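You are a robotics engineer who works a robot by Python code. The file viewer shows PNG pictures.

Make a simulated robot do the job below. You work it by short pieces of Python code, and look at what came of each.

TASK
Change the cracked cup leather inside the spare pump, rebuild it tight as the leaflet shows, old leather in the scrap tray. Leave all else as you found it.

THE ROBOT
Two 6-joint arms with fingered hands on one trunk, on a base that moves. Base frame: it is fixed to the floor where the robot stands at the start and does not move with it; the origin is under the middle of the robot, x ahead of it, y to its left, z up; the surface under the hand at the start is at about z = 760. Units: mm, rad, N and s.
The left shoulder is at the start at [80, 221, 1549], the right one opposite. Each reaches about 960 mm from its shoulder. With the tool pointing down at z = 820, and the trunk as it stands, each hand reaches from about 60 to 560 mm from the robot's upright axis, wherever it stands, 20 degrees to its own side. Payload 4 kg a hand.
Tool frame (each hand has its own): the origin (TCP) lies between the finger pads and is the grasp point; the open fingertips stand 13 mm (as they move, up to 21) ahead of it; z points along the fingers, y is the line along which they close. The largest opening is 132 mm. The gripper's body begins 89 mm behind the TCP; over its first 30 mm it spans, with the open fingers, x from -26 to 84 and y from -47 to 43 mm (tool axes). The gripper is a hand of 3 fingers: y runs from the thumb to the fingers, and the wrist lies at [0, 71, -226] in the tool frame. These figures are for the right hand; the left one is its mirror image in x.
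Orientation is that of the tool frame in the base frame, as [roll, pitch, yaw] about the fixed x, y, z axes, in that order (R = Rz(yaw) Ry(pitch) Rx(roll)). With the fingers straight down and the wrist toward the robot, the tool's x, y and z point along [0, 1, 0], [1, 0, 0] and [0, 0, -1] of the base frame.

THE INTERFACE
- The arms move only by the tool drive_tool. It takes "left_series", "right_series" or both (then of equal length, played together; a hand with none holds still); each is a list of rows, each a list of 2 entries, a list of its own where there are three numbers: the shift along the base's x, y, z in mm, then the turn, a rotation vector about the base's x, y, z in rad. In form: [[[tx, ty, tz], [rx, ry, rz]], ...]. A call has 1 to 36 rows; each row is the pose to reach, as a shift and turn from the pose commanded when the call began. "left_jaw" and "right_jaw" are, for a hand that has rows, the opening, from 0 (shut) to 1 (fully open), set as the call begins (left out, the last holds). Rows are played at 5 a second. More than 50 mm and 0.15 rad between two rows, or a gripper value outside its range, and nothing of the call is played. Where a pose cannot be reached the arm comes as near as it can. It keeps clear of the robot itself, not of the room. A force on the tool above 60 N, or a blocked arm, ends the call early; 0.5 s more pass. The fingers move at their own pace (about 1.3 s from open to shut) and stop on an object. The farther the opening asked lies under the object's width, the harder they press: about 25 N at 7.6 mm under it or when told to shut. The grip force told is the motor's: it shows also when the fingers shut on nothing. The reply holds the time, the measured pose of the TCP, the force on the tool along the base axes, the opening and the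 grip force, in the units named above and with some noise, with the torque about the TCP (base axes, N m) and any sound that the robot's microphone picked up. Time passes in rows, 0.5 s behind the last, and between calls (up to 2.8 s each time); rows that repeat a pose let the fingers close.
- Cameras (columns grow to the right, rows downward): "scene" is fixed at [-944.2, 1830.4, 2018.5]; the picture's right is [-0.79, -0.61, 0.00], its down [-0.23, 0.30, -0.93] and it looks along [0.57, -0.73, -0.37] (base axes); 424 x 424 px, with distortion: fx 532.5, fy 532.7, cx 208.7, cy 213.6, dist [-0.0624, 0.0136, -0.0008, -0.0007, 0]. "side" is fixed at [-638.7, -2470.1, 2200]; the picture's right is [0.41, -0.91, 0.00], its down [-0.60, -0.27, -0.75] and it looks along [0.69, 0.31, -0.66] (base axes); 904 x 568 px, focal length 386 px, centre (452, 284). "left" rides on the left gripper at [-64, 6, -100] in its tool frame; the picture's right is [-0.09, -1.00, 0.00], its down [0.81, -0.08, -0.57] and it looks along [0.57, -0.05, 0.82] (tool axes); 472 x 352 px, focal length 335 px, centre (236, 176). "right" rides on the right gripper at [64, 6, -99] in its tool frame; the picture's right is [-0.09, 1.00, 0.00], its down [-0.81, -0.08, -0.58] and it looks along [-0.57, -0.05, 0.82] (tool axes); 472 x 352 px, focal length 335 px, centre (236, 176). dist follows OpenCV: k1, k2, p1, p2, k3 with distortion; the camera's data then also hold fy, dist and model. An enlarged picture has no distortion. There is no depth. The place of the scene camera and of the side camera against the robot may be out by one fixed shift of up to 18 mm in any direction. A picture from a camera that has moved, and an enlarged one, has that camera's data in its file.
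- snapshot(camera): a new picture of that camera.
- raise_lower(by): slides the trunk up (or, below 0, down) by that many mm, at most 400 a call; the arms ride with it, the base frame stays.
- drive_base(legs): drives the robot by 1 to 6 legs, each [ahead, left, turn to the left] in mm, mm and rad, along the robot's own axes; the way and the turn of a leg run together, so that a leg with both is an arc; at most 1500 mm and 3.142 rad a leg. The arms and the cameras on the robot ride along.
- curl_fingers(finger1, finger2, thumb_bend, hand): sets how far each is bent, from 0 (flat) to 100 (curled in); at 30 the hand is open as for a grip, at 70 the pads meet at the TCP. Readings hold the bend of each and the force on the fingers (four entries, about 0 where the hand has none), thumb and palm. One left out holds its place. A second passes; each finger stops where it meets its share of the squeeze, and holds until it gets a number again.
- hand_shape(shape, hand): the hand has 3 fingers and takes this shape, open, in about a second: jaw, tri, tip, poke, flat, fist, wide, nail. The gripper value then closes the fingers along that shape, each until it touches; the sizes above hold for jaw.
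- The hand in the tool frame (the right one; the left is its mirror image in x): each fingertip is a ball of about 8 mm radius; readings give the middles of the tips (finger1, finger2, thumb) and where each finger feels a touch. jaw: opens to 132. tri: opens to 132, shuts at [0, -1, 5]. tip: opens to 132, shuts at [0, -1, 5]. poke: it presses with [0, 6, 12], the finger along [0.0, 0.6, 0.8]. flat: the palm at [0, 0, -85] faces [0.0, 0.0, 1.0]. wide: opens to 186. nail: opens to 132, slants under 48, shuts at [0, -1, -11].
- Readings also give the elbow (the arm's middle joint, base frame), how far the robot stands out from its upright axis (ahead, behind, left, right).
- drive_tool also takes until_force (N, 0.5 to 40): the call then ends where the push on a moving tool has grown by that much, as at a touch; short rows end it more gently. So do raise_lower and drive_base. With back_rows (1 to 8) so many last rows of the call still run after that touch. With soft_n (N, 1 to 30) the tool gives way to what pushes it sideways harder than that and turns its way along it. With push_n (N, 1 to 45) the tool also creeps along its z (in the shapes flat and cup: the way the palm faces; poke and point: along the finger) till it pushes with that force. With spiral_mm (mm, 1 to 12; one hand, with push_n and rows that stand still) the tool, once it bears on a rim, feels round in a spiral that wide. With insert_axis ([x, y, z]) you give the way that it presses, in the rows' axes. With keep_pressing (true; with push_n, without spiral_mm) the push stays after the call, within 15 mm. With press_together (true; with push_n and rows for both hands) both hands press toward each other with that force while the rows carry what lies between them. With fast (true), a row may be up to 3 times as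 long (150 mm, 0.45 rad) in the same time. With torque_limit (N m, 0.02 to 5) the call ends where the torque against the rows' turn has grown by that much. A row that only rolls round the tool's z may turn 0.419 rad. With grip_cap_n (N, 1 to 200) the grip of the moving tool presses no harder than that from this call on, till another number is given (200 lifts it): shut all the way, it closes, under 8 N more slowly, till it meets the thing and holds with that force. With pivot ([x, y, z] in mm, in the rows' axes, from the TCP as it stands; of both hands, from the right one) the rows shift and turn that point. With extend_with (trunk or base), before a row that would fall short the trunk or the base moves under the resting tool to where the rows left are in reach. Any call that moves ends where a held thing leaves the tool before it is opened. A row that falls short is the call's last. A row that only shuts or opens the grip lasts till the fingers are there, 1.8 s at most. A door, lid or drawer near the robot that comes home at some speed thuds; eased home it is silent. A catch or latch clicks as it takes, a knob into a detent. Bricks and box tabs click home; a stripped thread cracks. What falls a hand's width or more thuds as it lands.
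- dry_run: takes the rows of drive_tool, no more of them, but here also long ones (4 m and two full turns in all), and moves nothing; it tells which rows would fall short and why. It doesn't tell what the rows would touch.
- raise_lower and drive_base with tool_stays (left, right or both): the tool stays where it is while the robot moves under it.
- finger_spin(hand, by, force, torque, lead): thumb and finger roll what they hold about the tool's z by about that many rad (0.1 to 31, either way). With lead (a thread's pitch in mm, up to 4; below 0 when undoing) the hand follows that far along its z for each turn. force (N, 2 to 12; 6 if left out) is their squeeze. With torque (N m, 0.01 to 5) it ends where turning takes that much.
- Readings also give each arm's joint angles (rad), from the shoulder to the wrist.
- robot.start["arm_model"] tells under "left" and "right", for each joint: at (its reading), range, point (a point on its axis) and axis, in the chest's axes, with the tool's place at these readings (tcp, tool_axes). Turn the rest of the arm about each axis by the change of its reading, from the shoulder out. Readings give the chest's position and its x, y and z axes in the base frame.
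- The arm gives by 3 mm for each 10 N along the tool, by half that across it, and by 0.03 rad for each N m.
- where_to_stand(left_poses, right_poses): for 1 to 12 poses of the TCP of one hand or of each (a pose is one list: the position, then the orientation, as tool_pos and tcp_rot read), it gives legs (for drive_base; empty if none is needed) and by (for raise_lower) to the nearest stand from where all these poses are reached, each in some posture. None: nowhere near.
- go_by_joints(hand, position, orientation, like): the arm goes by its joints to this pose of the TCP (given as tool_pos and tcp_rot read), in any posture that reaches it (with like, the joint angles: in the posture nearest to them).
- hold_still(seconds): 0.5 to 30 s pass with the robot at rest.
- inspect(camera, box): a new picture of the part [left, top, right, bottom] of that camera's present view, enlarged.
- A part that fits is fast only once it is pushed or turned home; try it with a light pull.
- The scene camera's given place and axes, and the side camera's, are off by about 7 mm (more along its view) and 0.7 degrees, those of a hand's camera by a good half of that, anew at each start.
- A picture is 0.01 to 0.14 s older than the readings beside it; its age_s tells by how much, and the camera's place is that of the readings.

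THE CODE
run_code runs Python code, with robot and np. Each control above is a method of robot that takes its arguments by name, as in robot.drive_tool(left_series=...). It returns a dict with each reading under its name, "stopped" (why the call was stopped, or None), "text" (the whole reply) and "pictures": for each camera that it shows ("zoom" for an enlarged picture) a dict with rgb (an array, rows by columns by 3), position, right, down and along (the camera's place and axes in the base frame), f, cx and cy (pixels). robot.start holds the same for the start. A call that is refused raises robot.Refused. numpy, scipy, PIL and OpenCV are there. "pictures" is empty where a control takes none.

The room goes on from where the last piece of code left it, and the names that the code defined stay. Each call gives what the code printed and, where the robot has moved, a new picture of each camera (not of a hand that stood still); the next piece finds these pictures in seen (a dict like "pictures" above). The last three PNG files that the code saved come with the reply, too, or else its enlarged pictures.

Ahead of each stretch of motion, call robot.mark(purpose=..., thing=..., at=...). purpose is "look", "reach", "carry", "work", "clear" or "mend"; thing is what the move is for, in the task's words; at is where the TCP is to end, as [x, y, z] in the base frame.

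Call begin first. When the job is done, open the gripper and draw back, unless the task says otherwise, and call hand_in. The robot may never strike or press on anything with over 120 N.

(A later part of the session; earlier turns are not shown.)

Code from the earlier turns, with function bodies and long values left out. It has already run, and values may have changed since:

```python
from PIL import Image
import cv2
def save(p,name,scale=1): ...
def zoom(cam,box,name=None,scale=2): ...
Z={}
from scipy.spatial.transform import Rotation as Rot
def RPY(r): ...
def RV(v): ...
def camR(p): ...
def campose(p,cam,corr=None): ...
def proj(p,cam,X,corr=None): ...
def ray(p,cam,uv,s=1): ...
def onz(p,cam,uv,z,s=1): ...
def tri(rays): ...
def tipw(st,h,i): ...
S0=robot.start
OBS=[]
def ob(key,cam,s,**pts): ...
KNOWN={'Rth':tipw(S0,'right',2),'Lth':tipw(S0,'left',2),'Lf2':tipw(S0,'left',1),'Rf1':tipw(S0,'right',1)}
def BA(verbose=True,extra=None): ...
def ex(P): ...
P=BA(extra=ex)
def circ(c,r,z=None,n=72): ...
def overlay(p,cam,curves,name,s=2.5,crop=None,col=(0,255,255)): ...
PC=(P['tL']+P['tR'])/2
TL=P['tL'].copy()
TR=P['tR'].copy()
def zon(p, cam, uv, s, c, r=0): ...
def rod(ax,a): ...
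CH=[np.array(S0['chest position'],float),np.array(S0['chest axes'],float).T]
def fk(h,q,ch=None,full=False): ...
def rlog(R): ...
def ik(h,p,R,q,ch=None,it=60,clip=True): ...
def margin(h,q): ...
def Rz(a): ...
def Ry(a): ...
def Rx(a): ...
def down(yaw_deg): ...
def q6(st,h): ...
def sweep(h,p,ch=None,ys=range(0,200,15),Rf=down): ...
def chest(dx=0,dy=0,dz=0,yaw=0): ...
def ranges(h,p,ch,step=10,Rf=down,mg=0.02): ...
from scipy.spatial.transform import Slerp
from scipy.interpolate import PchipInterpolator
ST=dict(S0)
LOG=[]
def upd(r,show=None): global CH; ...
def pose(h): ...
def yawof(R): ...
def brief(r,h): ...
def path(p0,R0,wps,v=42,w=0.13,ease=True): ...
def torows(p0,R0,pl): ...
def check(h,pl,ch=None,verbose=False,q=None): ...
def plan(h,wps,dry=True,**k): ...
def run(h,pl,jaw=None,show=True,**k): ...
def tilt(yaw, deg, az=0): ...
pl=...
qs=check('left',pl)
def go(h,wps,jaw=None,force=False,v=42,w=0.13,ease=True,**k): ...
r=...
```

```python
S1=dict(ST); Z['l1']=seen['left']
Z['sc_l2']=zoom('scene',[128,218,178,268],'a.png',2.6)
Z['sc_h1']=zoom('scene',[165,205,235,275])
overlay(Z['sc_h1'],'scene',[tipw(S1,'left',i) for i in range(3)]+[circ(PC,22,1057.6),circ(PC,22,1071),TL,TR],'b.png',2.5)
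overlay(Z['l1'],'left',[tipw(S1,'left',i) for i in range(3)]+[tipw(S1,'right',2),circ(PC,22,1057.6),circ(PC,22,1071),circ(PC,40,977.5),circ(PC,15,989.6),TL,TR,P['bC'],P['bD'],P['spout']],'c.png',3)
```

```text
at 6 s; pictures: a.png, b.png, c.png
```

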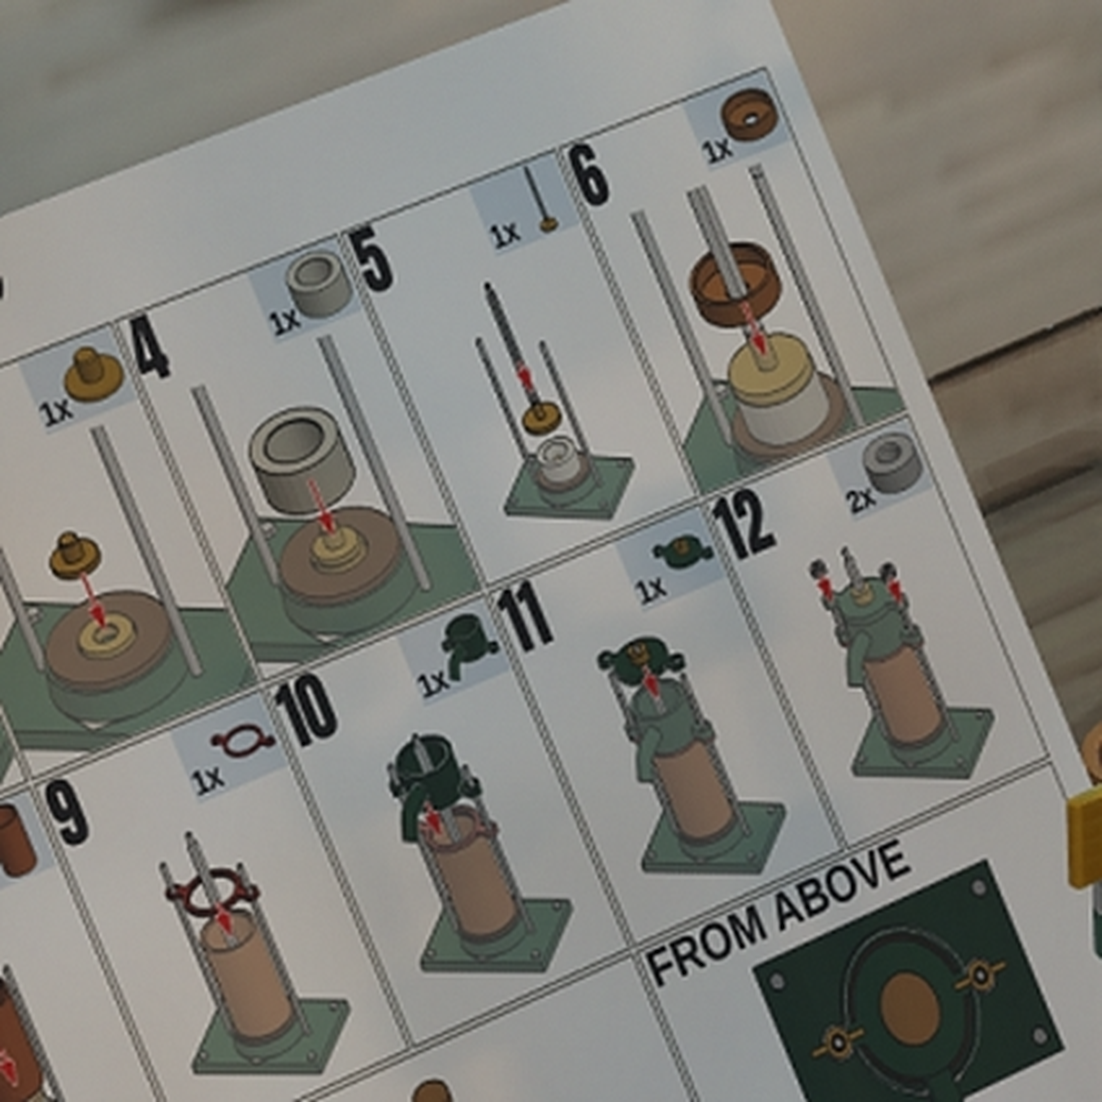

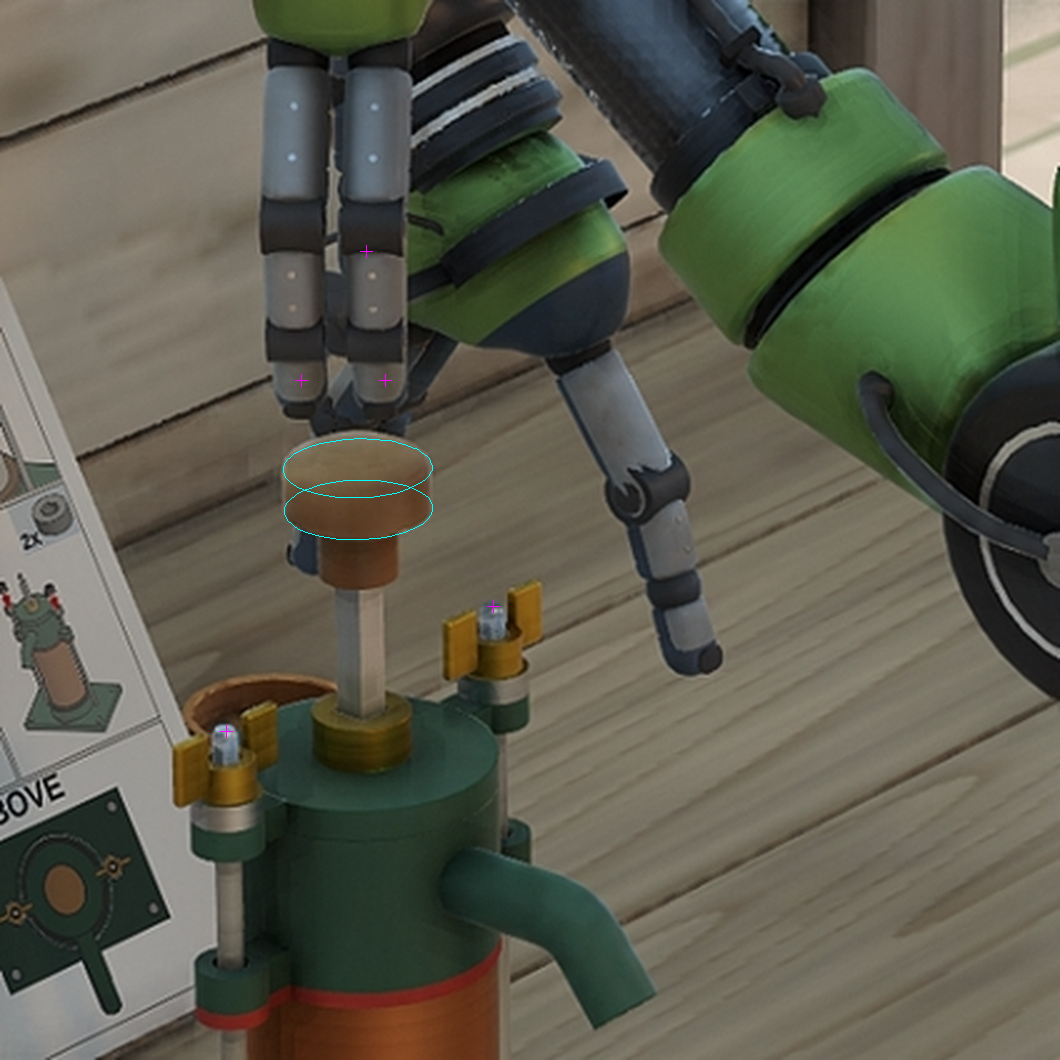

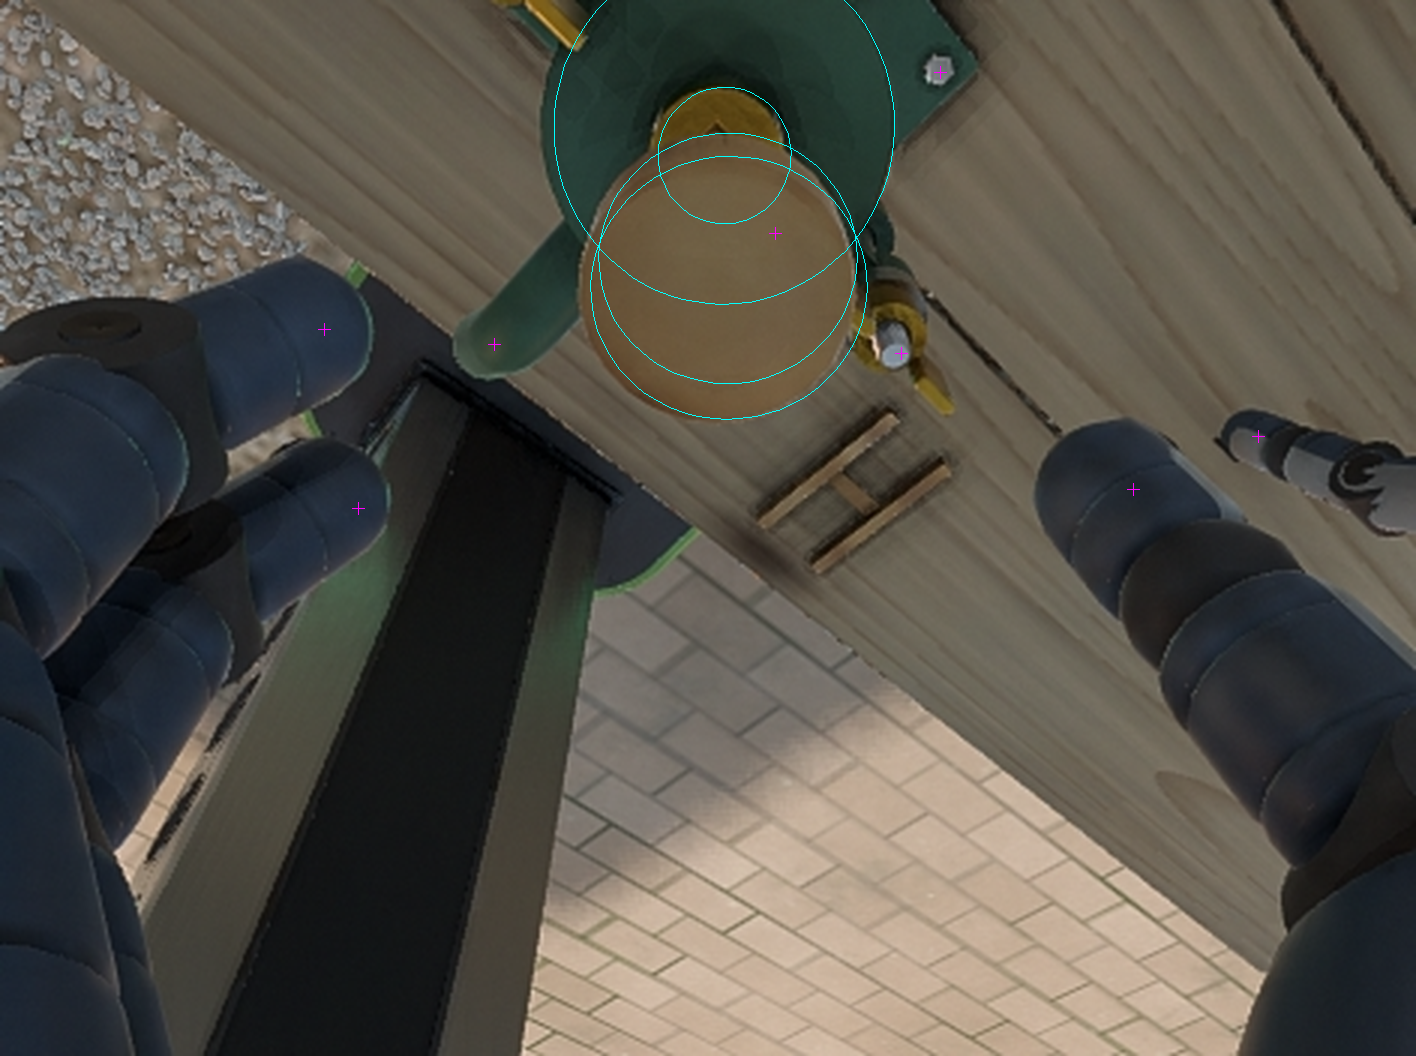

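```python
def snap(cam):
    return robot.snapshot(camera=cam)['pictures'][cam]
Z['l1a']=zoom('left',[70,60,170,200]); Z['l1b']=zoom('left',[320,110,440,200]); Z['l1c']=zoom('left',[240,0,340,140])
def side_by_side(ps,name,s=1.5):
    ims=[Image.fromarray(np.asarray(p['rgb']).astype(np.uint8)) for p in ps]; ims=[i.resize((int(i.width*s),int(i.height*s)),Image.LANCZOS) for i in ims]
    W=sum(i.width for i in ims); im=Image.new('RGB',(W,max(i.height for i in ims))); x=0
    for i in ims: im.paste(i,(x,0)); x+=i.width
    im.save(name)
def sph(p,cam,c,r=8):
    o,R=campose(p,cam); d=(c-o)/np.linalg.norm(c-o); a=np.cross(d,R[:,1]); a/=np.linalg.norm(a); b=np.cross(d,a); t=np.linspace(0,2*np.pi,49)
    return c+r*(np.outer(np.cos(t),a)+np.outer(np.sin(t),b))
for k,n in (('l1a','a.png'),('l1b','b.png'),('l1c','c.png')):
    overlay(Z[k],'left',[sph(Z[k],'left',tipw(S1,'left',i)) for i in range(3)]+[tipw(S1,'left',i) for i in range(3)]+[TR,P['bD']],n,2.5)
    print(k,Z[k]['position'],Z[k]['f'],Z[k]['cx'],Z[k]['cy'])
print(Z['l1']['position'])
```

```text
l1a [ 504.5  202.1 1223.2] 841.4 527.7 291.7
l1b [ 504.5  202.1 1223.2] 1308.8 -327.2 258.1
l1c [ 504.5  202.1 1223.2] 841.4 100.2 442.5
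[ 504.5  202.1 1223.2]
at 6 s; pictures: a.png, b.png, c.png
```

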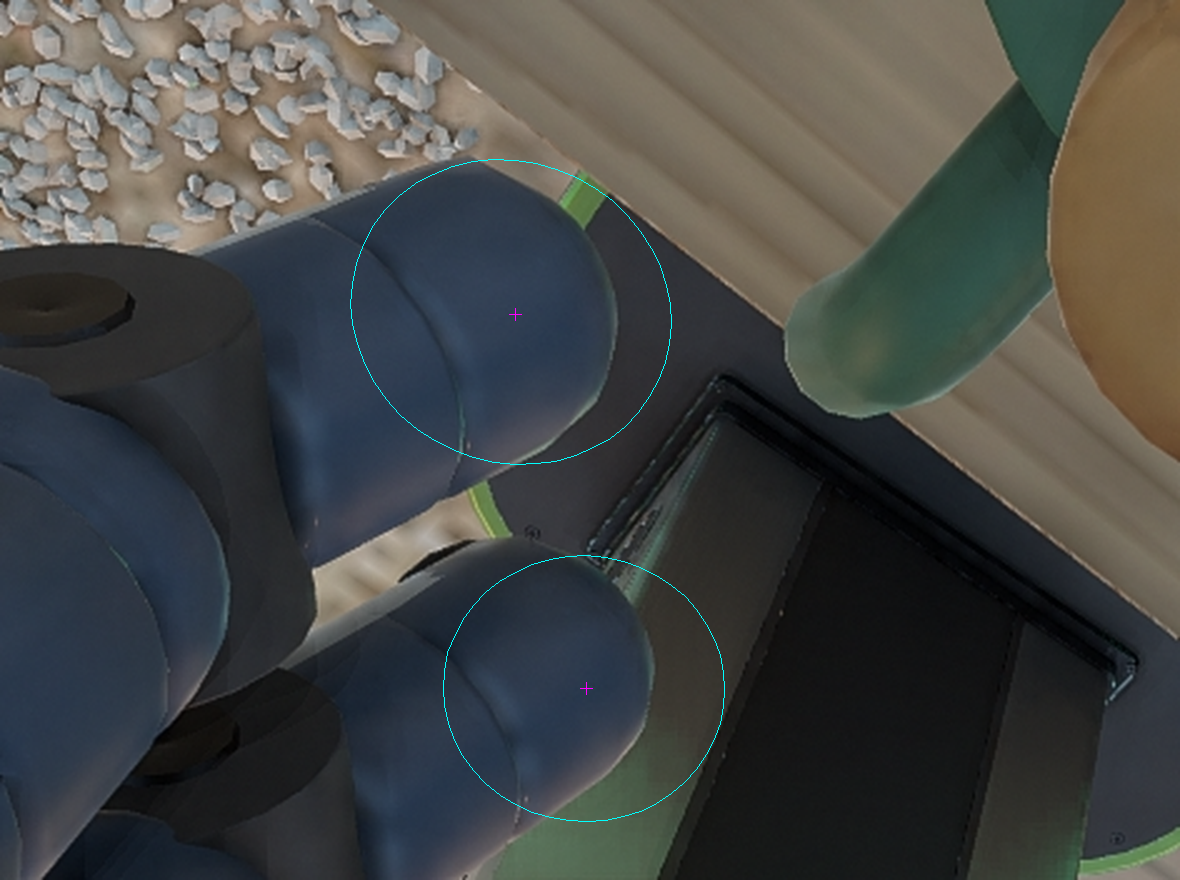

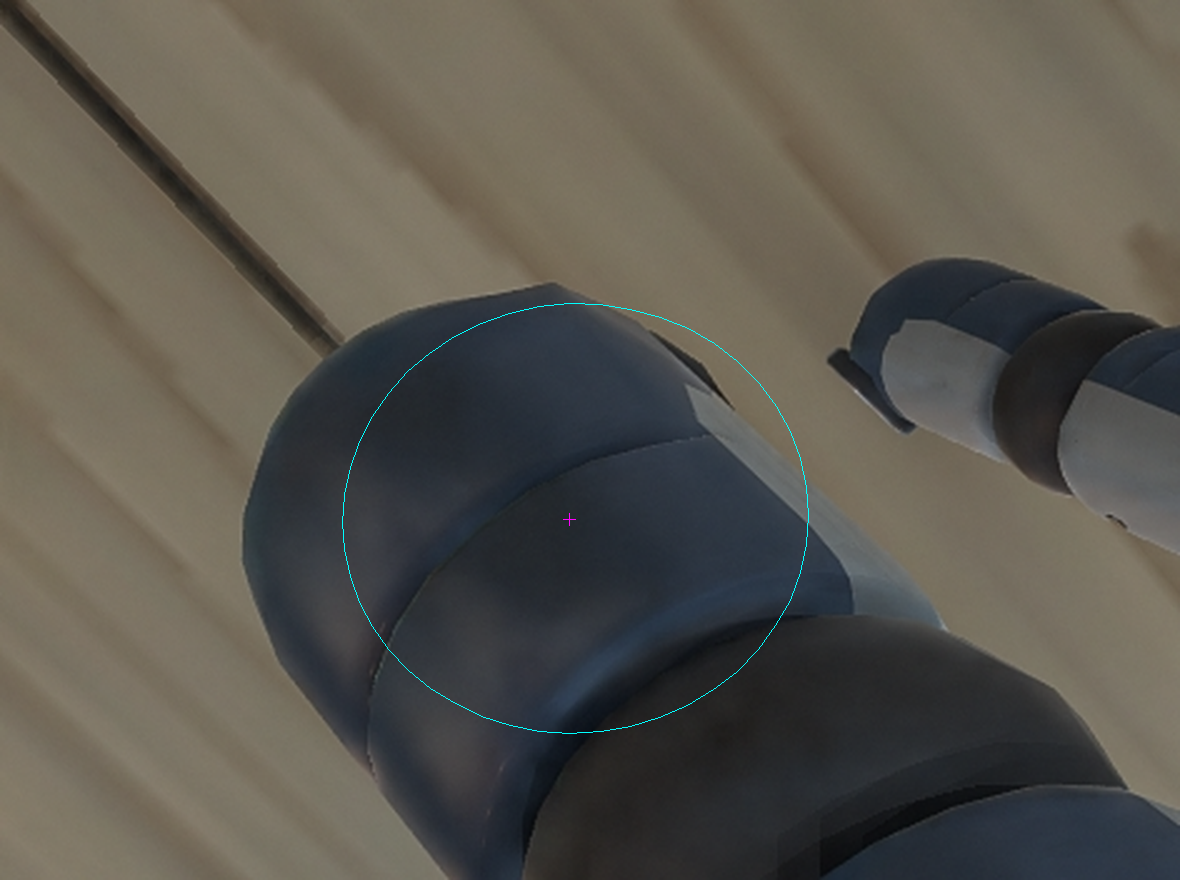

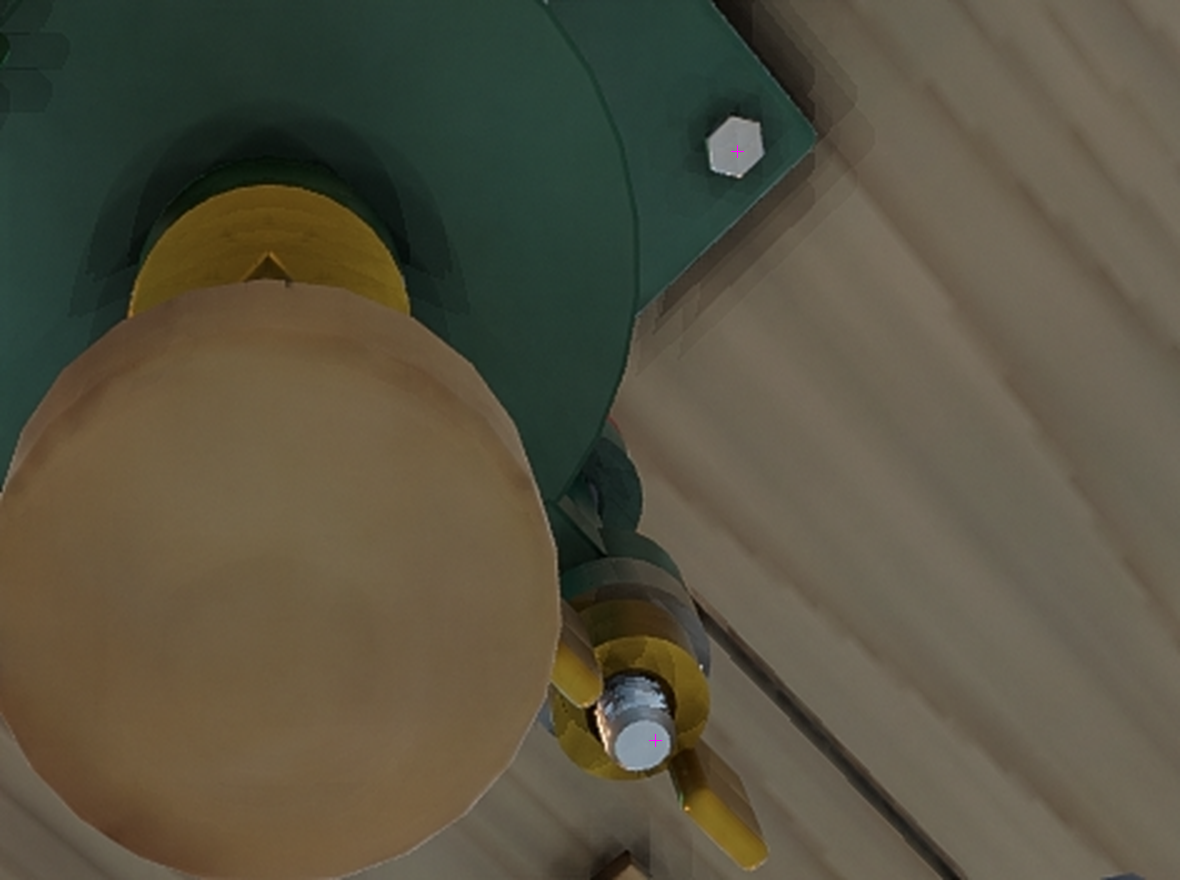

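```python
def tw(st,h,v): return np.array(st[h+'_tool_pos'])+RPY(st[h+'_tcp_rot'])@np.array(v,float)
KNOWN.update(f1_1=tw(S1,'left',[-12,47,6]),f2_1=tw(S1,'left',[12,47,6]),th_1=tw(S1,'left',[0,-48.4,3.8]))
ob('l1a','left',2.5,f1_1=(461,310),f2_1=(517,670))
ob('l1b','left',2.5,th_1=(478,522),Rth=(915,345))
ob('l1c','left',2.5,bD=(736,147),tR=(642,745))
ob('sc_h1','scene',2.5,f1_1=(378,384),f2_1=(298,384),tL=(225,730),tR=(493,608))
KNOWN.update(Lf1=tw(S0,'left',[-12,74,5]),Lf2=tw(S0,'left',[12,74,5]),Lth=tw(S0,'left',[0,-75,4]))
ob('l0','left',3,Lth=(1318,515),Lf1=(52,310),Lf2=(108,484))
OBS[:]=[o for o in OBS if o[2]!='Rf1']
ob('l1','left',3,H2a=(893,414),H2b=(763,521),H2c=(944,465),H2d=(817,567))
ob('si_H2','side',1.2,H2a=(640,220),H2b=(357,377),H2c=(724,259),H2d=(441,417))
ob('sc_H1','scene',2,H1a=(217,378),H1b=(480,531),H1c=(357,299),H1d=(619,447))
ob('l0','left',3,H1a=(977,1008),H1b=(1165,1023),H1c=(1006,955),H1d=(1204,970))
P=BA(extra=ex)
PC=(P['tL']+P['tR'])/2; TL=P['tL'].copy(); TR=P['tR'].copy(); print(PC)
overlay(Z['l1'],'left',[tipw(S1,'left',i) for i in range(3)]+[circ(PC,22,1057.6),circ(PC,22,1071),circ(PC,40,977.5),circ(PC,15,989.6),TL,TR,P['bC'],P['bD'],P['spout']],'c.png',4,crop=(600,0,1400,700))
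```

```text
scene [13.73  4.33 -5.57] [ 1.01 -0.29  0.25]
side [ 11.64 -25.32   4.07] [-0.48 -0.3  -0.79]
left [0.01 1.3  0.91] [-0.16 -0.19 -0.25]
right [ 2.54  0.16 -0.88] [0.01 0.16 0.07]
H1a [432.05 615.06 767.07] [('sc_H1', [-0.6, -0.2]), ('l0', [0.5, -0.3])]
H1b [336.88 620.2  767.06] [('sc_H1', [0.3, 0.1]), ('l0', [-0.2, 0.1])]
H1c [429.59 570.65 766.44] [('sc_H1', [-0.6, -0.2]), ('l0', [0.4, -0.3])]
H1d [334.59 575.2  766.16] [('sc_H1', [0.9, 0.1]), ('l0', [-0.6, 0.4])]
H2a [370.53 -29.76 768.06] [('l1', [-0.8, 0.3]), ('si_H2', [0.6, -0.3])]
H2b [277.49 -25.02 767.  ] [('l1', [-0.1, 0.0]), ('si_H2', [0.1, -0.0])]
H2c [367.8  -73.1  767.93] [('l1', [0.2, -0.1]), ('si_H2', [-0.1, 0.1])]
H2d [274.78 -69.54 767.97] [('l1', [0.3, -0.1]), ('si_H2', [-0.2, 0.1])]
bA [507.14 239.7  774.16] [('sc_pump', [0.6, 0.2]), ('l0', [-0.1, 0.4])]
bB [413.13 245.7  774.03] [('sc_pump', [0.2, 0.3]), ('si_pump', [0.3, -1.2]), ('l0', [0.3, -0.5])]
bC [403.09  81.86 774.16] [('sc_pump', [0.1, 0.1]), ('si_pump', [-0.2, 0.1])]
bD [496.99  75.99 774.27] [('si_pump', [1.0, -0.1]), ('l1c', [-0.4, 0.2])]
leafL [688.53 381.4  764.32] [('l0', [0.2, -0.1]), ('sc_leaf', [-0.2, -0.3])]
leafR [662.31 -41.54 764.39] [('si_all', [-0.1, 0.2]), ('r0', [0.2, 0.0])]
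ring [599.51 350.68 770.53] [('si_pump', [-0.7, 1.3]), ('l0', [-1.4, 0.2]), ('sc_leaf', [0.1, -1.0])]
spout [351.08 167.04 927.57] [('sc_pump', [-0.1, -0.1]), ('si_pump', [-0.0, 0.1])]
tL [ 458.73  218.51 1007.06] [('sc_pump', [-0.0, 0.9]), ('si_pump', [-0.1, -0.7]), ('sc_h1', [0.2, 0.4])]
tR [ 451.64  102.61 1007.01] [('sc_pump', [-0.2, 0.1]), ('si_pump', [-0.3, -0.0]), ('l1c', [-0.3, -0.2]), ('sc_h1', [-0.0, -0.3])]
Rth [490.99 -44.42 930.82] [('sc_pump', [-1.5, -2.4]), ('si_pump', [-0.4, -0.6]), ('l1b', [5.4, -0.1])]
Lth [525.39 221.46 927.67] [('sc_pump', [-1.4, 0.9]), ('si_pump', [-0.3, 2.1]), ('l0', [-1.2, -0.4])]
Lf2 [674.39 233.34 926.12] [('sc_leaf', [-0.7, 1.5]), ('l0', [0.3, 0.8])]
Rf1 [639.29 -56.08 928.78] []
f1_1 [ 438.41  205.92 1118.8 ] [('l1a', [1.2, -0.5]), ('sc_h1', [-23.0, -0.4])]
f2_1 [ 418.73  192.18 1118.83] [('l1a', [1.2, 0.2]), ('sc_h1', [23.9, -0.1])]
th_1 [ 483.2   120.83 1120.58] [('l1b', [0.7, 0.4])]
Lf1 [674.37 209.34 926.15] [('l0', [0.6, -0.2])]
[ 455.18  160.56 1007.04]
at 6 s; pictures: c.png
```

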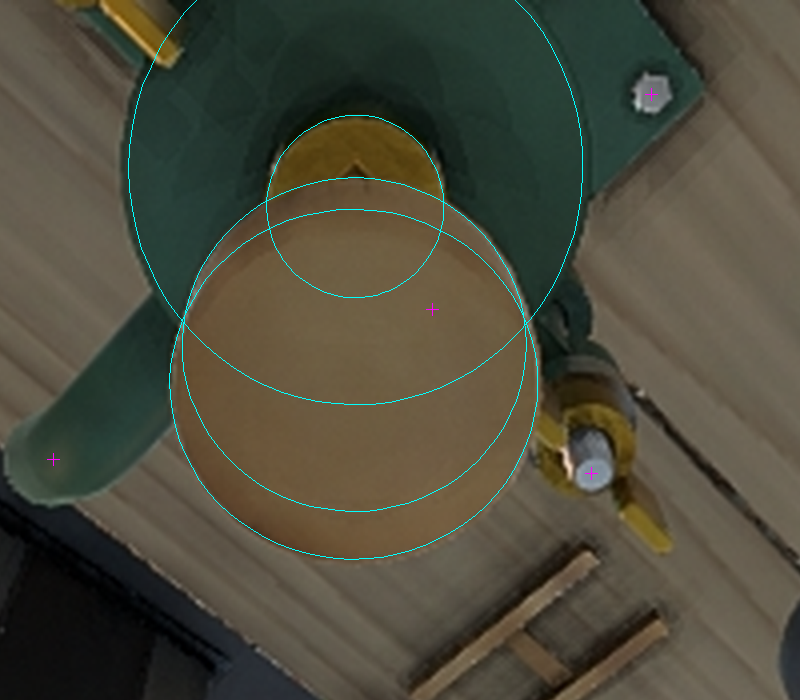

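```python
OBS[:]=[o for o in OBS if not(o[0]=='sc_h1' and o[2] in('f1_1','f2_1'))]
ob('sc_h1','scene',2.5,f2_1=(378,384),f1_1=(298,384))
RTH0=KNOWN.pop('Rth'); KNOWN.pop('Rf1')
P=BA(extra=ex); print(RTH0)
PC=(P['tL']+P['tR'])/2; TL=P['tL'].copy(); TR=P['tR'].copy(); print(PC)
p=Z['sc_pump']
for n,uv,c,r in [('knob bottom of head',(459,117),PC,22),('knob side top',(459,80),PC,22),('knob neck bottom',(460,161),PC,12),('bush top',(462,296),PC,15),('lid top',(466,362),PC,41),('lid bot',(466,386),PC,41),
   ('nut top',(340,329),TL,9),('nut bot',(341,356),TL,9),('washer bot',(341,379),TL,11),('ear bot',(342,405),TL,11)]:
    print(n,np.round(zon(p,'scene',uv,2.5,c,r),1))
robot.mark(purpose='reach',thing='pump knob',at=[455,160.5,1070])
r=upd(robot.hand_shape(shape='tip',hand='left'),'left'); print(ST['left_fingertips'],ST['left_bend'])
```

```text
scene [10.41  2.22 -4.74] [ 0.92 -0.2   0.43]
side [-3.3  -9.86  3.16] [-0.34 -0.1  -0.52]
left [0.51 1.12 0.93] [-0.17 -0.42 -0.23]
right [ 1.08  0.35 -0.25] [-0.01  0.07  0.04]
H1a [433.67 615.29 766.7 ] [('sc_H1', [-0.6, -0.2]), ('l0', [0.5, -0.3])]
H1b [338.63 620.54 766.48] [('sc_H1', [0.3, 0.1]), ('l0', [-0.2, 0.2])]
H1c [431.06 570.94 766.01] [('sc_H1', [-0.6, -0.2]), ('l0', [0.5, -0.3])]
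H1d [336.19 575.61 765.52] [('sc_H1', [0.9, 0.1]), ('l0', [-0.6, 0.4])]
H2a [369.04 -28.89 767.09] [('l1', [-1.0, 0.4]), ('si_H2', [0.7, -0.3])]
H2b [276.   -24.01 766.12] [('l1', [-0.1, 0.1]), ('si_H2', [0.1, -0.0])]
H2c [366.1  -72.2  766.93] [('l1', [-0.1, 0.0]), ('si_H2', [0.1, -0.0])]
H2d [273.05 -68.53 767.05] [('l1', [0.2, -0.1]), ('si_H2', [-0.1, 0.0])]
Rth [488.08 -43.2  927.81] [('sc_pump', [-0.4, -0.3]), ('si_pump', [-1.2, 1.4]), ('l1b', [1.6, -0.4])]
bA [507.29 239.96 773.24] [('sc_pump', [0.8, 0.2]), ('l0', [0.1, 0.3])]
bB [413.34 246.36 773.12] [('sc_pump', [0.2, 0.2]), ('si_pump', [0.6, -1.0]), ('l0', [0.4, -0.3])]
bC [402.25  82.78 773.22] [('sc_pump', [0.5, -0.0]), ('si_pump', [-0.2, 0.1])]
bD [496.08  76.54 773.33] [('si_pump', [1.1, -0.1]), ('l1c', [-0.4, 0.3])]
leafL [689.45 381.37 763.88] [('l0', [0.4, -0.3]), ('sc_leaf', [-0.4, -0.3])]
leafR [660.21 -42.05 763.89] [('si_all', [-0.0, 0.1]), ('r0', [0.1, 0.0])]
ring [600.22 350.85 769.99] [('si_pump', [-0.7, 1.4]), ('l0', [-1.3, 0.1]), ('sc_leaf', [-0.1, -1.1])]
spout [350.65 167.82 926.41] [('sc_pump', [0.0, 0.0]), ('si_pump', [0.0, -0.0])]
tL [ 458.53  218.94 1005.92] [('sc_pump', [-0.2, 1.2]), ('si_pump', [-0.1, -1.0]), ('sc_h1', [0.1, 0.7])]
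tR [ 450.92  103.05 1005.84] [('sc_pump', [-0.2, 0.2]), ('si_pump', [0.0, -0.6]), ('l1c', [-0.8, -0.4]), ('sc_h1', [0.0, -0.2])]
Lth [525.39 221.46 927.67] [('sc_pump', [-1.4, 0.0]), ('si_pump', [-0.5, 0.8]), ('l0', [-1.0, -0.2])]
Lf2 [674.39 233.34 926.12] [('sc_leaf', [-1.0, 0.9]), ('l0', [0.5, 1.0])]
f1_1 [ 438.41  205.92 1118.8 ] [('l1a', [1.2, -0.3]), ('sc_h1', [-0.3, -1.4])]
f2_1 [ 418.73  192.18 1118.83] [('l1a', [1.3, 0.4]), ('sc_h1', [0.6, -1.1])]
th_1 [ 483.2   120.83 1120.58] [('l1b', [0.8, 0.6])]
Lf1 [674.37 209.34 926.15] [('l0', [0.8, 0.1])]
[490.99 -44.42 930.82]
[ 454.72  160.99 1005.88]
knob bottom of head [1057.7   -0.4]
knob side top [1070.9   -0.7]
knob neck bottom [1037.4   -0.4]
bush top [989.7   0. ]
lid top [978.1  -0.8]
lid bot [969.3  -0.6]
nut top [996.   -0.1]
nut bot [986.2  -0.2]
washer bot [978.9   0.1]
ear bot [969.4   0. ]
t=6.5 stop=None p=[ 455.1  160.7 1124.7] yaw=124.9 z=[-0.  0. -1.] F=[-0.6, 0.3, -0.1] T=[-0.04, -0.01, -0.01] w=131.0 gf=0.0 ff=[0.0, 0.1, 0.0, 0.0, 0.0, 0.0] q=[-0.01 -0.01  2.23  0.56 -1.74  2.42] chz=1549.9 []
[[-12.0, 74.1, 5.3], [12.7, 73.4, 5.1], [0.2, -75.4, 3.6]] [30.0, 30.0, 31.0]
at 7 s; pictures: scene, left, side
```

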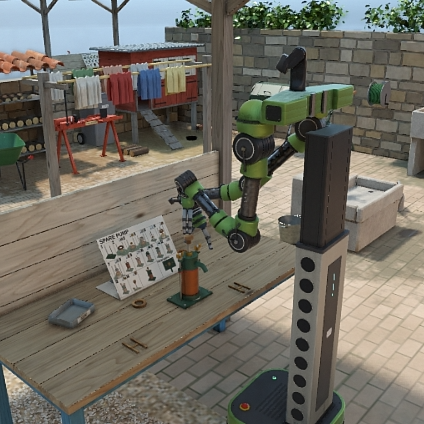

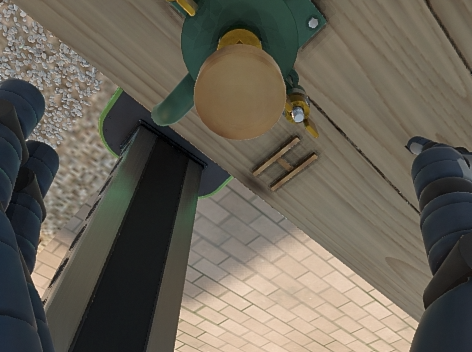

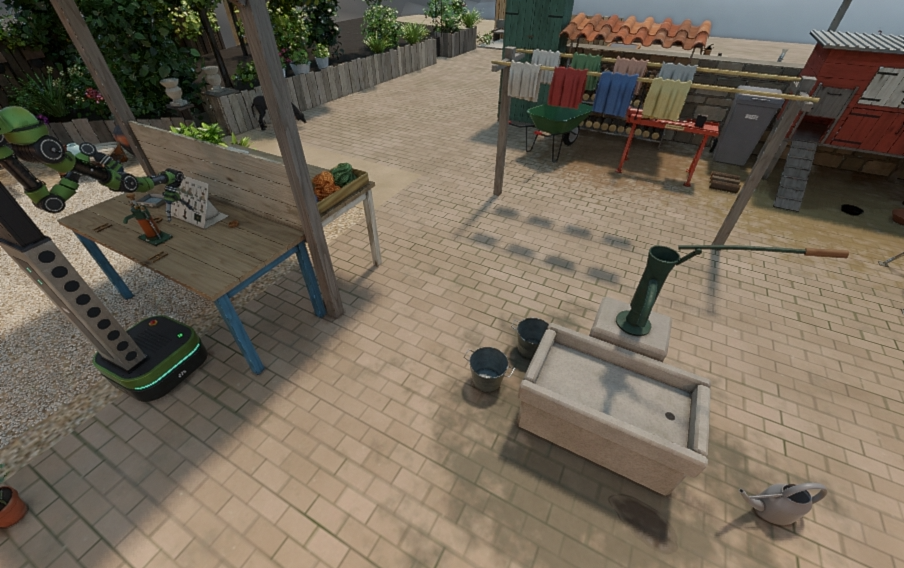

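```python
R=down(125); tgt=np.array([PC[0],PC[1],1069.5])-R[:,1]*0.7
r=go('left',[(tgt,R)],jaw=54,v=25)
Z['k0']=zoom('scene',[170,225,210,265]); Z['lk0']=snap('left')
robot.mark(purpose='work',thing='pump knob',at=[455,161,1072])
r=upd(robot.finger_spin(hand='left',by=-6.28,lead=-2.0,force=8),'left'); print(r['text'])
Z['k1']=zoom('scene',[170,225,210,265])
side_by_side([Z['k0'],Z['k1']],'a.png',1.8); save(Z['lk0'],'b.png',2)
```

```text
t=8.2 stop=None p=[ 454.8  160.9 1070.5] yaw=125.0 z=[-0.  0. -1.] F=[0.0, 0.0, -0.1] T=[0.0, 0.03, 0.01] w=48.7 gf=0.0 ff=[0.0, 0.0, 0.0, 0.0, 0.7, 0.1] q=[-0.01 -0.07  2.13  0.55 -1.59  2.33] chz=1549.9 ["left joints allow a turn about the tool's z of: [0.698, -0.524]"]
t=78.3 stop=None p=[ 454.5  160.4 1075.5] yaw=131.9 z=[-0.01  0.01 -1.  ] F=[-0.5, 0.9, -0.9] T=[0.0, 0.02, 0.01] w=48.4 gf=0.0 ff=[0.0, 0.1, 0.0, 0.0, 0.0, 0.0] q=[-0.03 -0.08  2.15  0.48 -1.56  2.45] chz=1549.9 ['fingers rolled: -4.189', 'strokes: 8']
t: 78.3
left_tool_pos: [454.5, 160.4, 1075.5]
left_tcp_rot: [3.133, -0.002, -2.41]
left_contact_force: [-0.5, 0.9, -0.9]
left_mean force: [-0.27, -0.22, 0.39]
left_torque: [0.0, 0.02, 0.01]
left_grip_width: 48.4
left_gripper_force: 0.0
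left_shape: tip
left_bend: [55.0, 56.0, 55.0]
left_finger forces: [0.0, 0.1, 0.0, 0.0, 0.0, 0.0]
left_fingertips: [[-12.1, 31.8, 6.0], [11.6, 32.0, 4.5], [0.1, -32.8, 4.0]]
left_joint angles: [-0.031, -0.08, 0.0, 2.152, 0.478, -1.557, 2.454]
left_elbow: [86.9, 218.4, 1171.6]
right_tool_pos: [565.1, -44.2, 934.2]
right_tcp_rot: [-3.14, 0.002, 1.571]
right_contact_force: [-0.5, -0.5, -0.1]
right_mean force: [0.06, -0.11, -0.17]
right_torque: [-0.02, -0.02, -0.02]
right_grip_width: 131.7
right_gripper_force: 0.1
right_shape: jaw
right_bend: [30.0, 30.0, 30.0]
right_finger forces: [0.1, 0.0, 0.1, 0.1, 0.0, 0.0]
right_fingertips: [[12.0, 73.4, 5.6], [-12.0, 74.0, 5.1], [-0.3, -74.3, 3.3]]
right_joint angles: [-0.307, 0.644, 0.0, 0.707, 0.216, -2.016, 0.333]
right_elbow: [322.4, -143.6, 1269.7]
trunk travel left (down, up): [-802.0, 38.0]
robot x, y, heading: [-0.5, 2.1, 0.001]
stands out: [699.0, 290.0, 295.0, 310.0]
chest position: [3.1, 1.1, 1549.9]
chest axes: [[1.0, 0.0, -0.0025], [0.0, 1.0, -0.0004], [0.0025, 0.0004, 1.0]]
fingers rolled: -4.189
strokes: 8
at 78 s; pictures: scene, left, side, a.png, b.png
```

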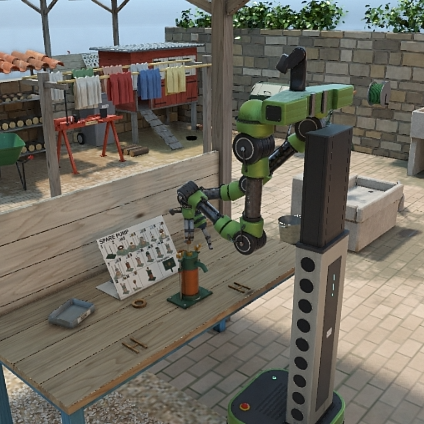

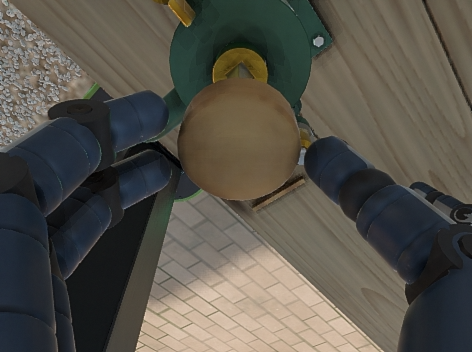

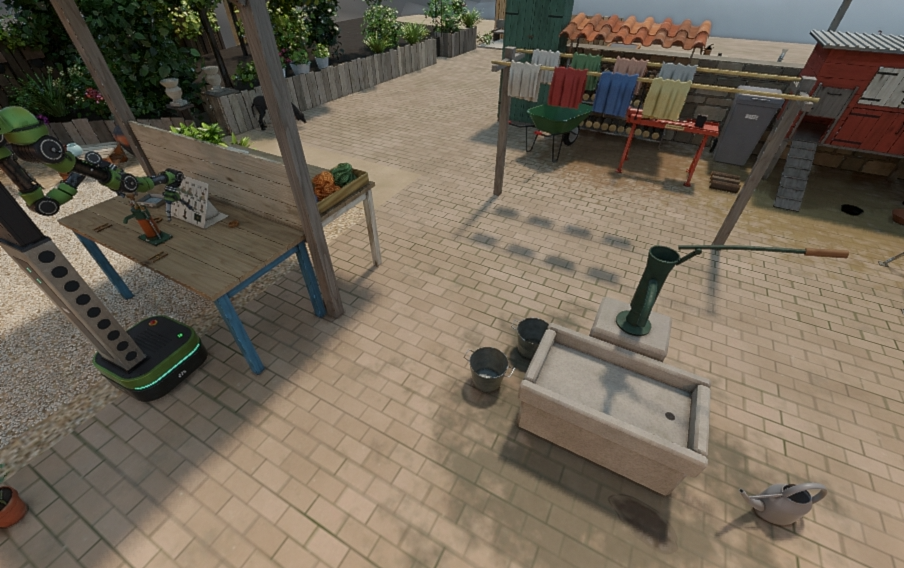

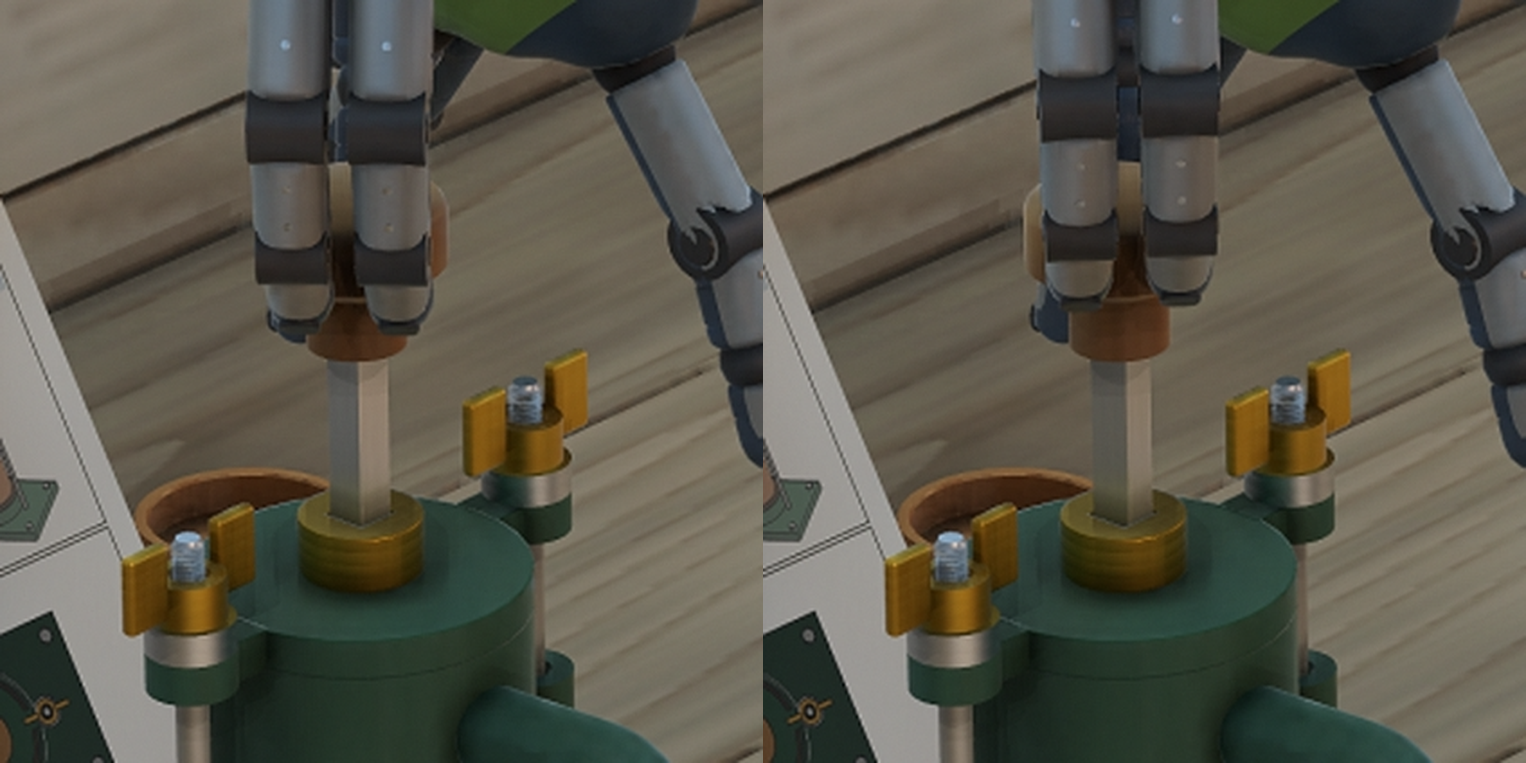

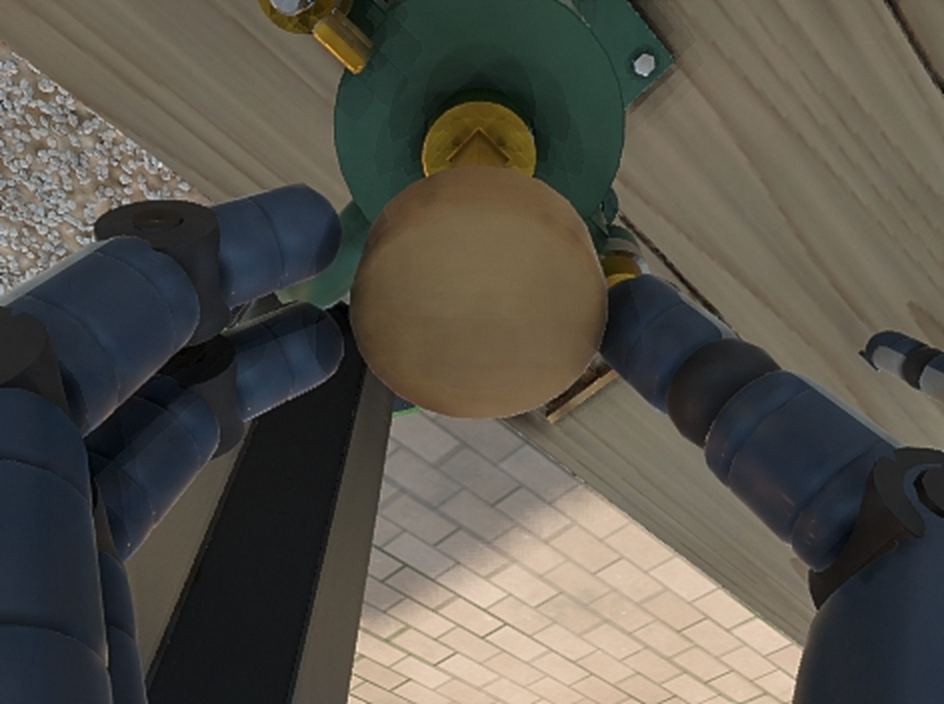

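```python
def ortho(p,cam,c,half,n=500):
    xs=np.linspace(-half,half,n); U,V=np.meshgrid(xs,xs)
    X=np.stack([c[0]-V.ravel(),c[1]-U.ravel(),np.full(n*n,c[2])],1)   # up = +x, left = +y
    uv=(proj(p,cam,X)-0.5).astype(np.float32)
    return cv2.remap(np.asarray(p['rgb']).astype(np.uint8),uv[:,0].reshape(n,n),uv[:,1].reshape(n,n),cv2.INTER_CUBIC)
def enh(im):
    g=cv2.cvtColor(im,cv2.COLOR_RGB2GRAY).astype(np.float32); g=cv2.GaussianBlur(g,(0,0),2.5)-cv2.GaussianBlur(g,(0,0),20); return np.clip(128+g*25,0,255).astype(np.uint8)
Z['lk1']=zoom('left',[160,60,320,210])
c=[PC[0],PC[1],1074]
ims=[ortho(Z[k],'left',c,28) for k in('l1c','lk0','lk1')]
Image.fromarray(np.vstack([np.hstack(ims),np.hstack([np.dstack([enh(i)]*3) for i in ims])])).save('a.png')
```

```text
at 78 s; pictures: a.png
```

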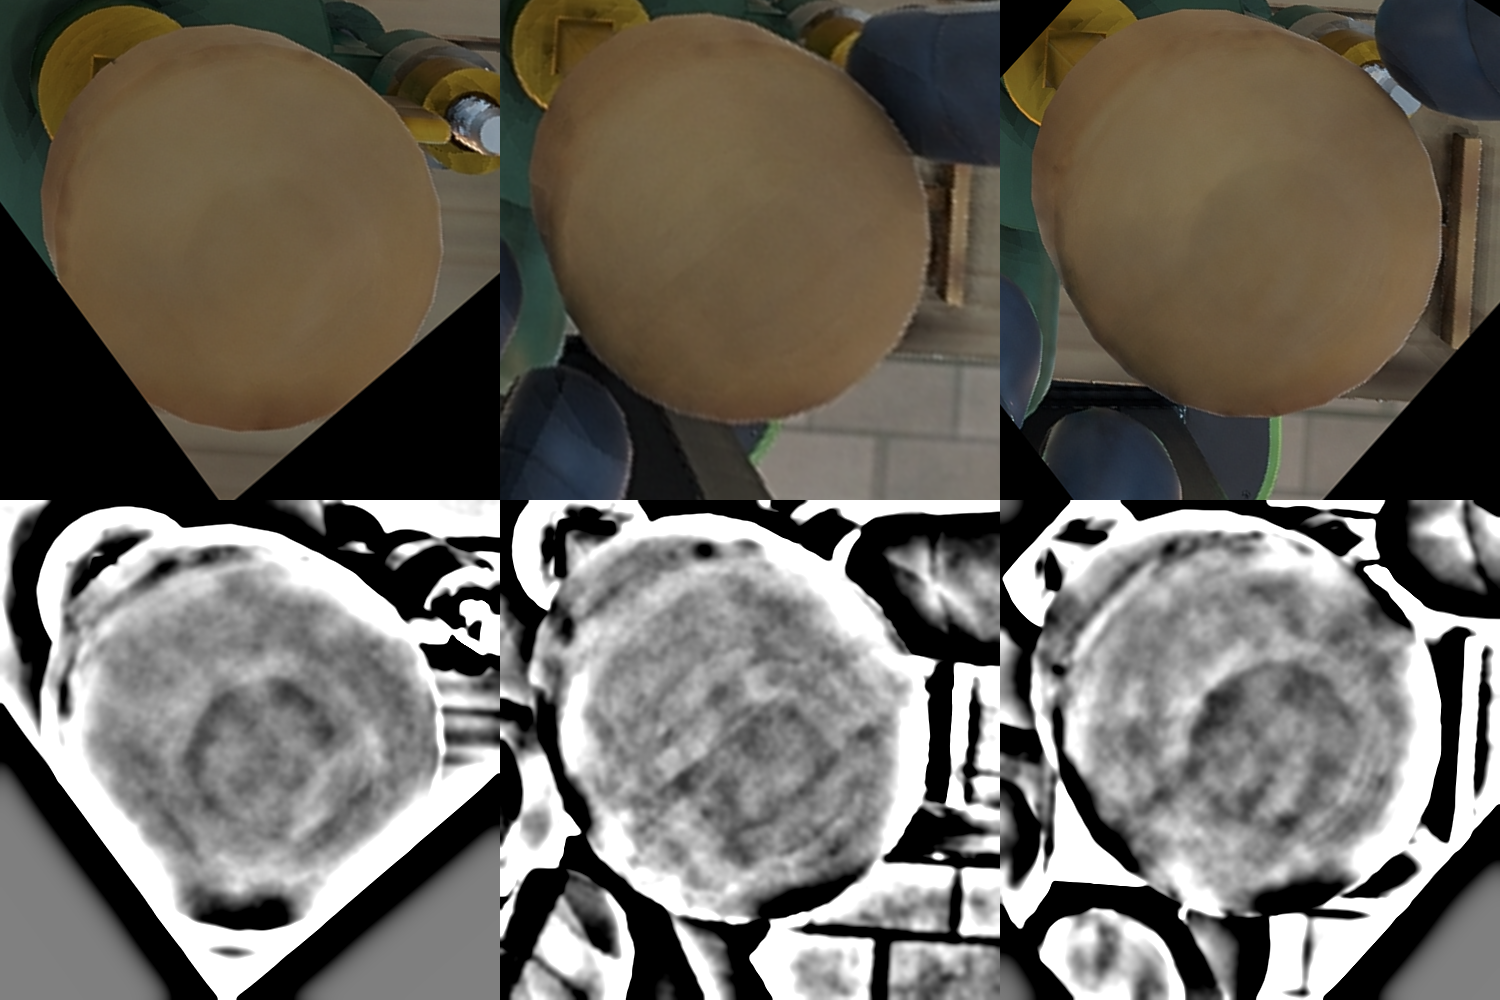

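```python
def hold(h,n=3,jaw=None,show=True,**k):
    a={h+'_series':[[[0,0,0],[0,0,0]]]*n}
    if jaw is not None: a[h+'_jaw']=float(np.clip(jaw/132,0,1))
    return upd(robot.drive_tool(**a,**k),h if show else None)
def rel(h,d=(0,0,0),yaw=0,n=1,jaw=None,show=True,tail=0,**k):
    rows=[[(np.array(d,float)*(i+1)/n).tolist(),[0,0,float(np.radians(yaw)*(i+1)/n)]] for i in range(n)]
    rows+= [rows[-1]]*tail
    a={h+'_series':rows}
    if jaw is not None: a[h+'_jaw']=float(np.clip(jaw/132,0,1))
    return upd(robot.drive_tool(**a,**k),h if show else None)
robot.mark(purpose='work',thing='pump knob',at=[455,161,1070])
R=down(90); r=go('left',[(np.array([PC[0],PC[1],1069.5])-R[:,1]*0.7,R)],w=0.14)
r=hold('left',1,jaw=30); print(ST['left_fingertips'])
r=rel('left',yaw=20,n=4,torque_limit=1.2,tail=1)
Z['lk2']=zoom('left',[160,60,320,210],'a.png',2)
```

```text
t=80.3 stop=None p=[ 454.9  160.9 1070.5] yaw=89.8 z=[ 0.  0. -1.] F=[-1.2, 0.0, 0.8] T=[-0.04, -0.02, -0.02] w=48.4 gf=0.1 ff=[0.0, 0.0, 0.0, 0.1, 0.0, 0.0] q=[ 0.02  0.03  2.01  0.76 -1.94  1.86] chz=1549.9 ["left joints allow a turn about the tool's z of: [0.0, -1.222]"]
t=81.7 stop=None p=[ 454.8  160.7 1068.9] yaw=89.8 z=[ 0.  0. -1.] F=[-0.8, -0.9, 0.7] T=[0.07, 0.01, -0.03] w=36.7 gf=23.2 ff=[10.8, 9.7, 0.1, 0.0, 21.6, 0.1] q=[ 0.02  0.03  2.01  0.76 -1.94  1.86] chz=1549.9 ["left joints allow a turn about the tool's z of: [0.0, -1.222]"]
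[[-11.1, 24.9, 4.4], [11.7, 23.4, 5.0], [-0.2, -26.1, 2.2]]
t=82.9 stop=None p=[ 454.9  160.3 1068.9] yaw=109.7 z=[ 0.    0.01 -1.  ] F=[0.9, -2.0, 0.3] T=[0.05, 0.0, -0.16] w=36.9 gf=23.2 ff=[12.2, 9.6, 0.0, 0.1, 22.4, 0.1] q=[ 0.01 -0.03  2.08  0.65 -1.74  2.12] chz=1549.3 ["left joints allow a turn about the tool's z of: [0.349, -0.873]"]
at 83 s; pictures: scene, left, side, a.png
```

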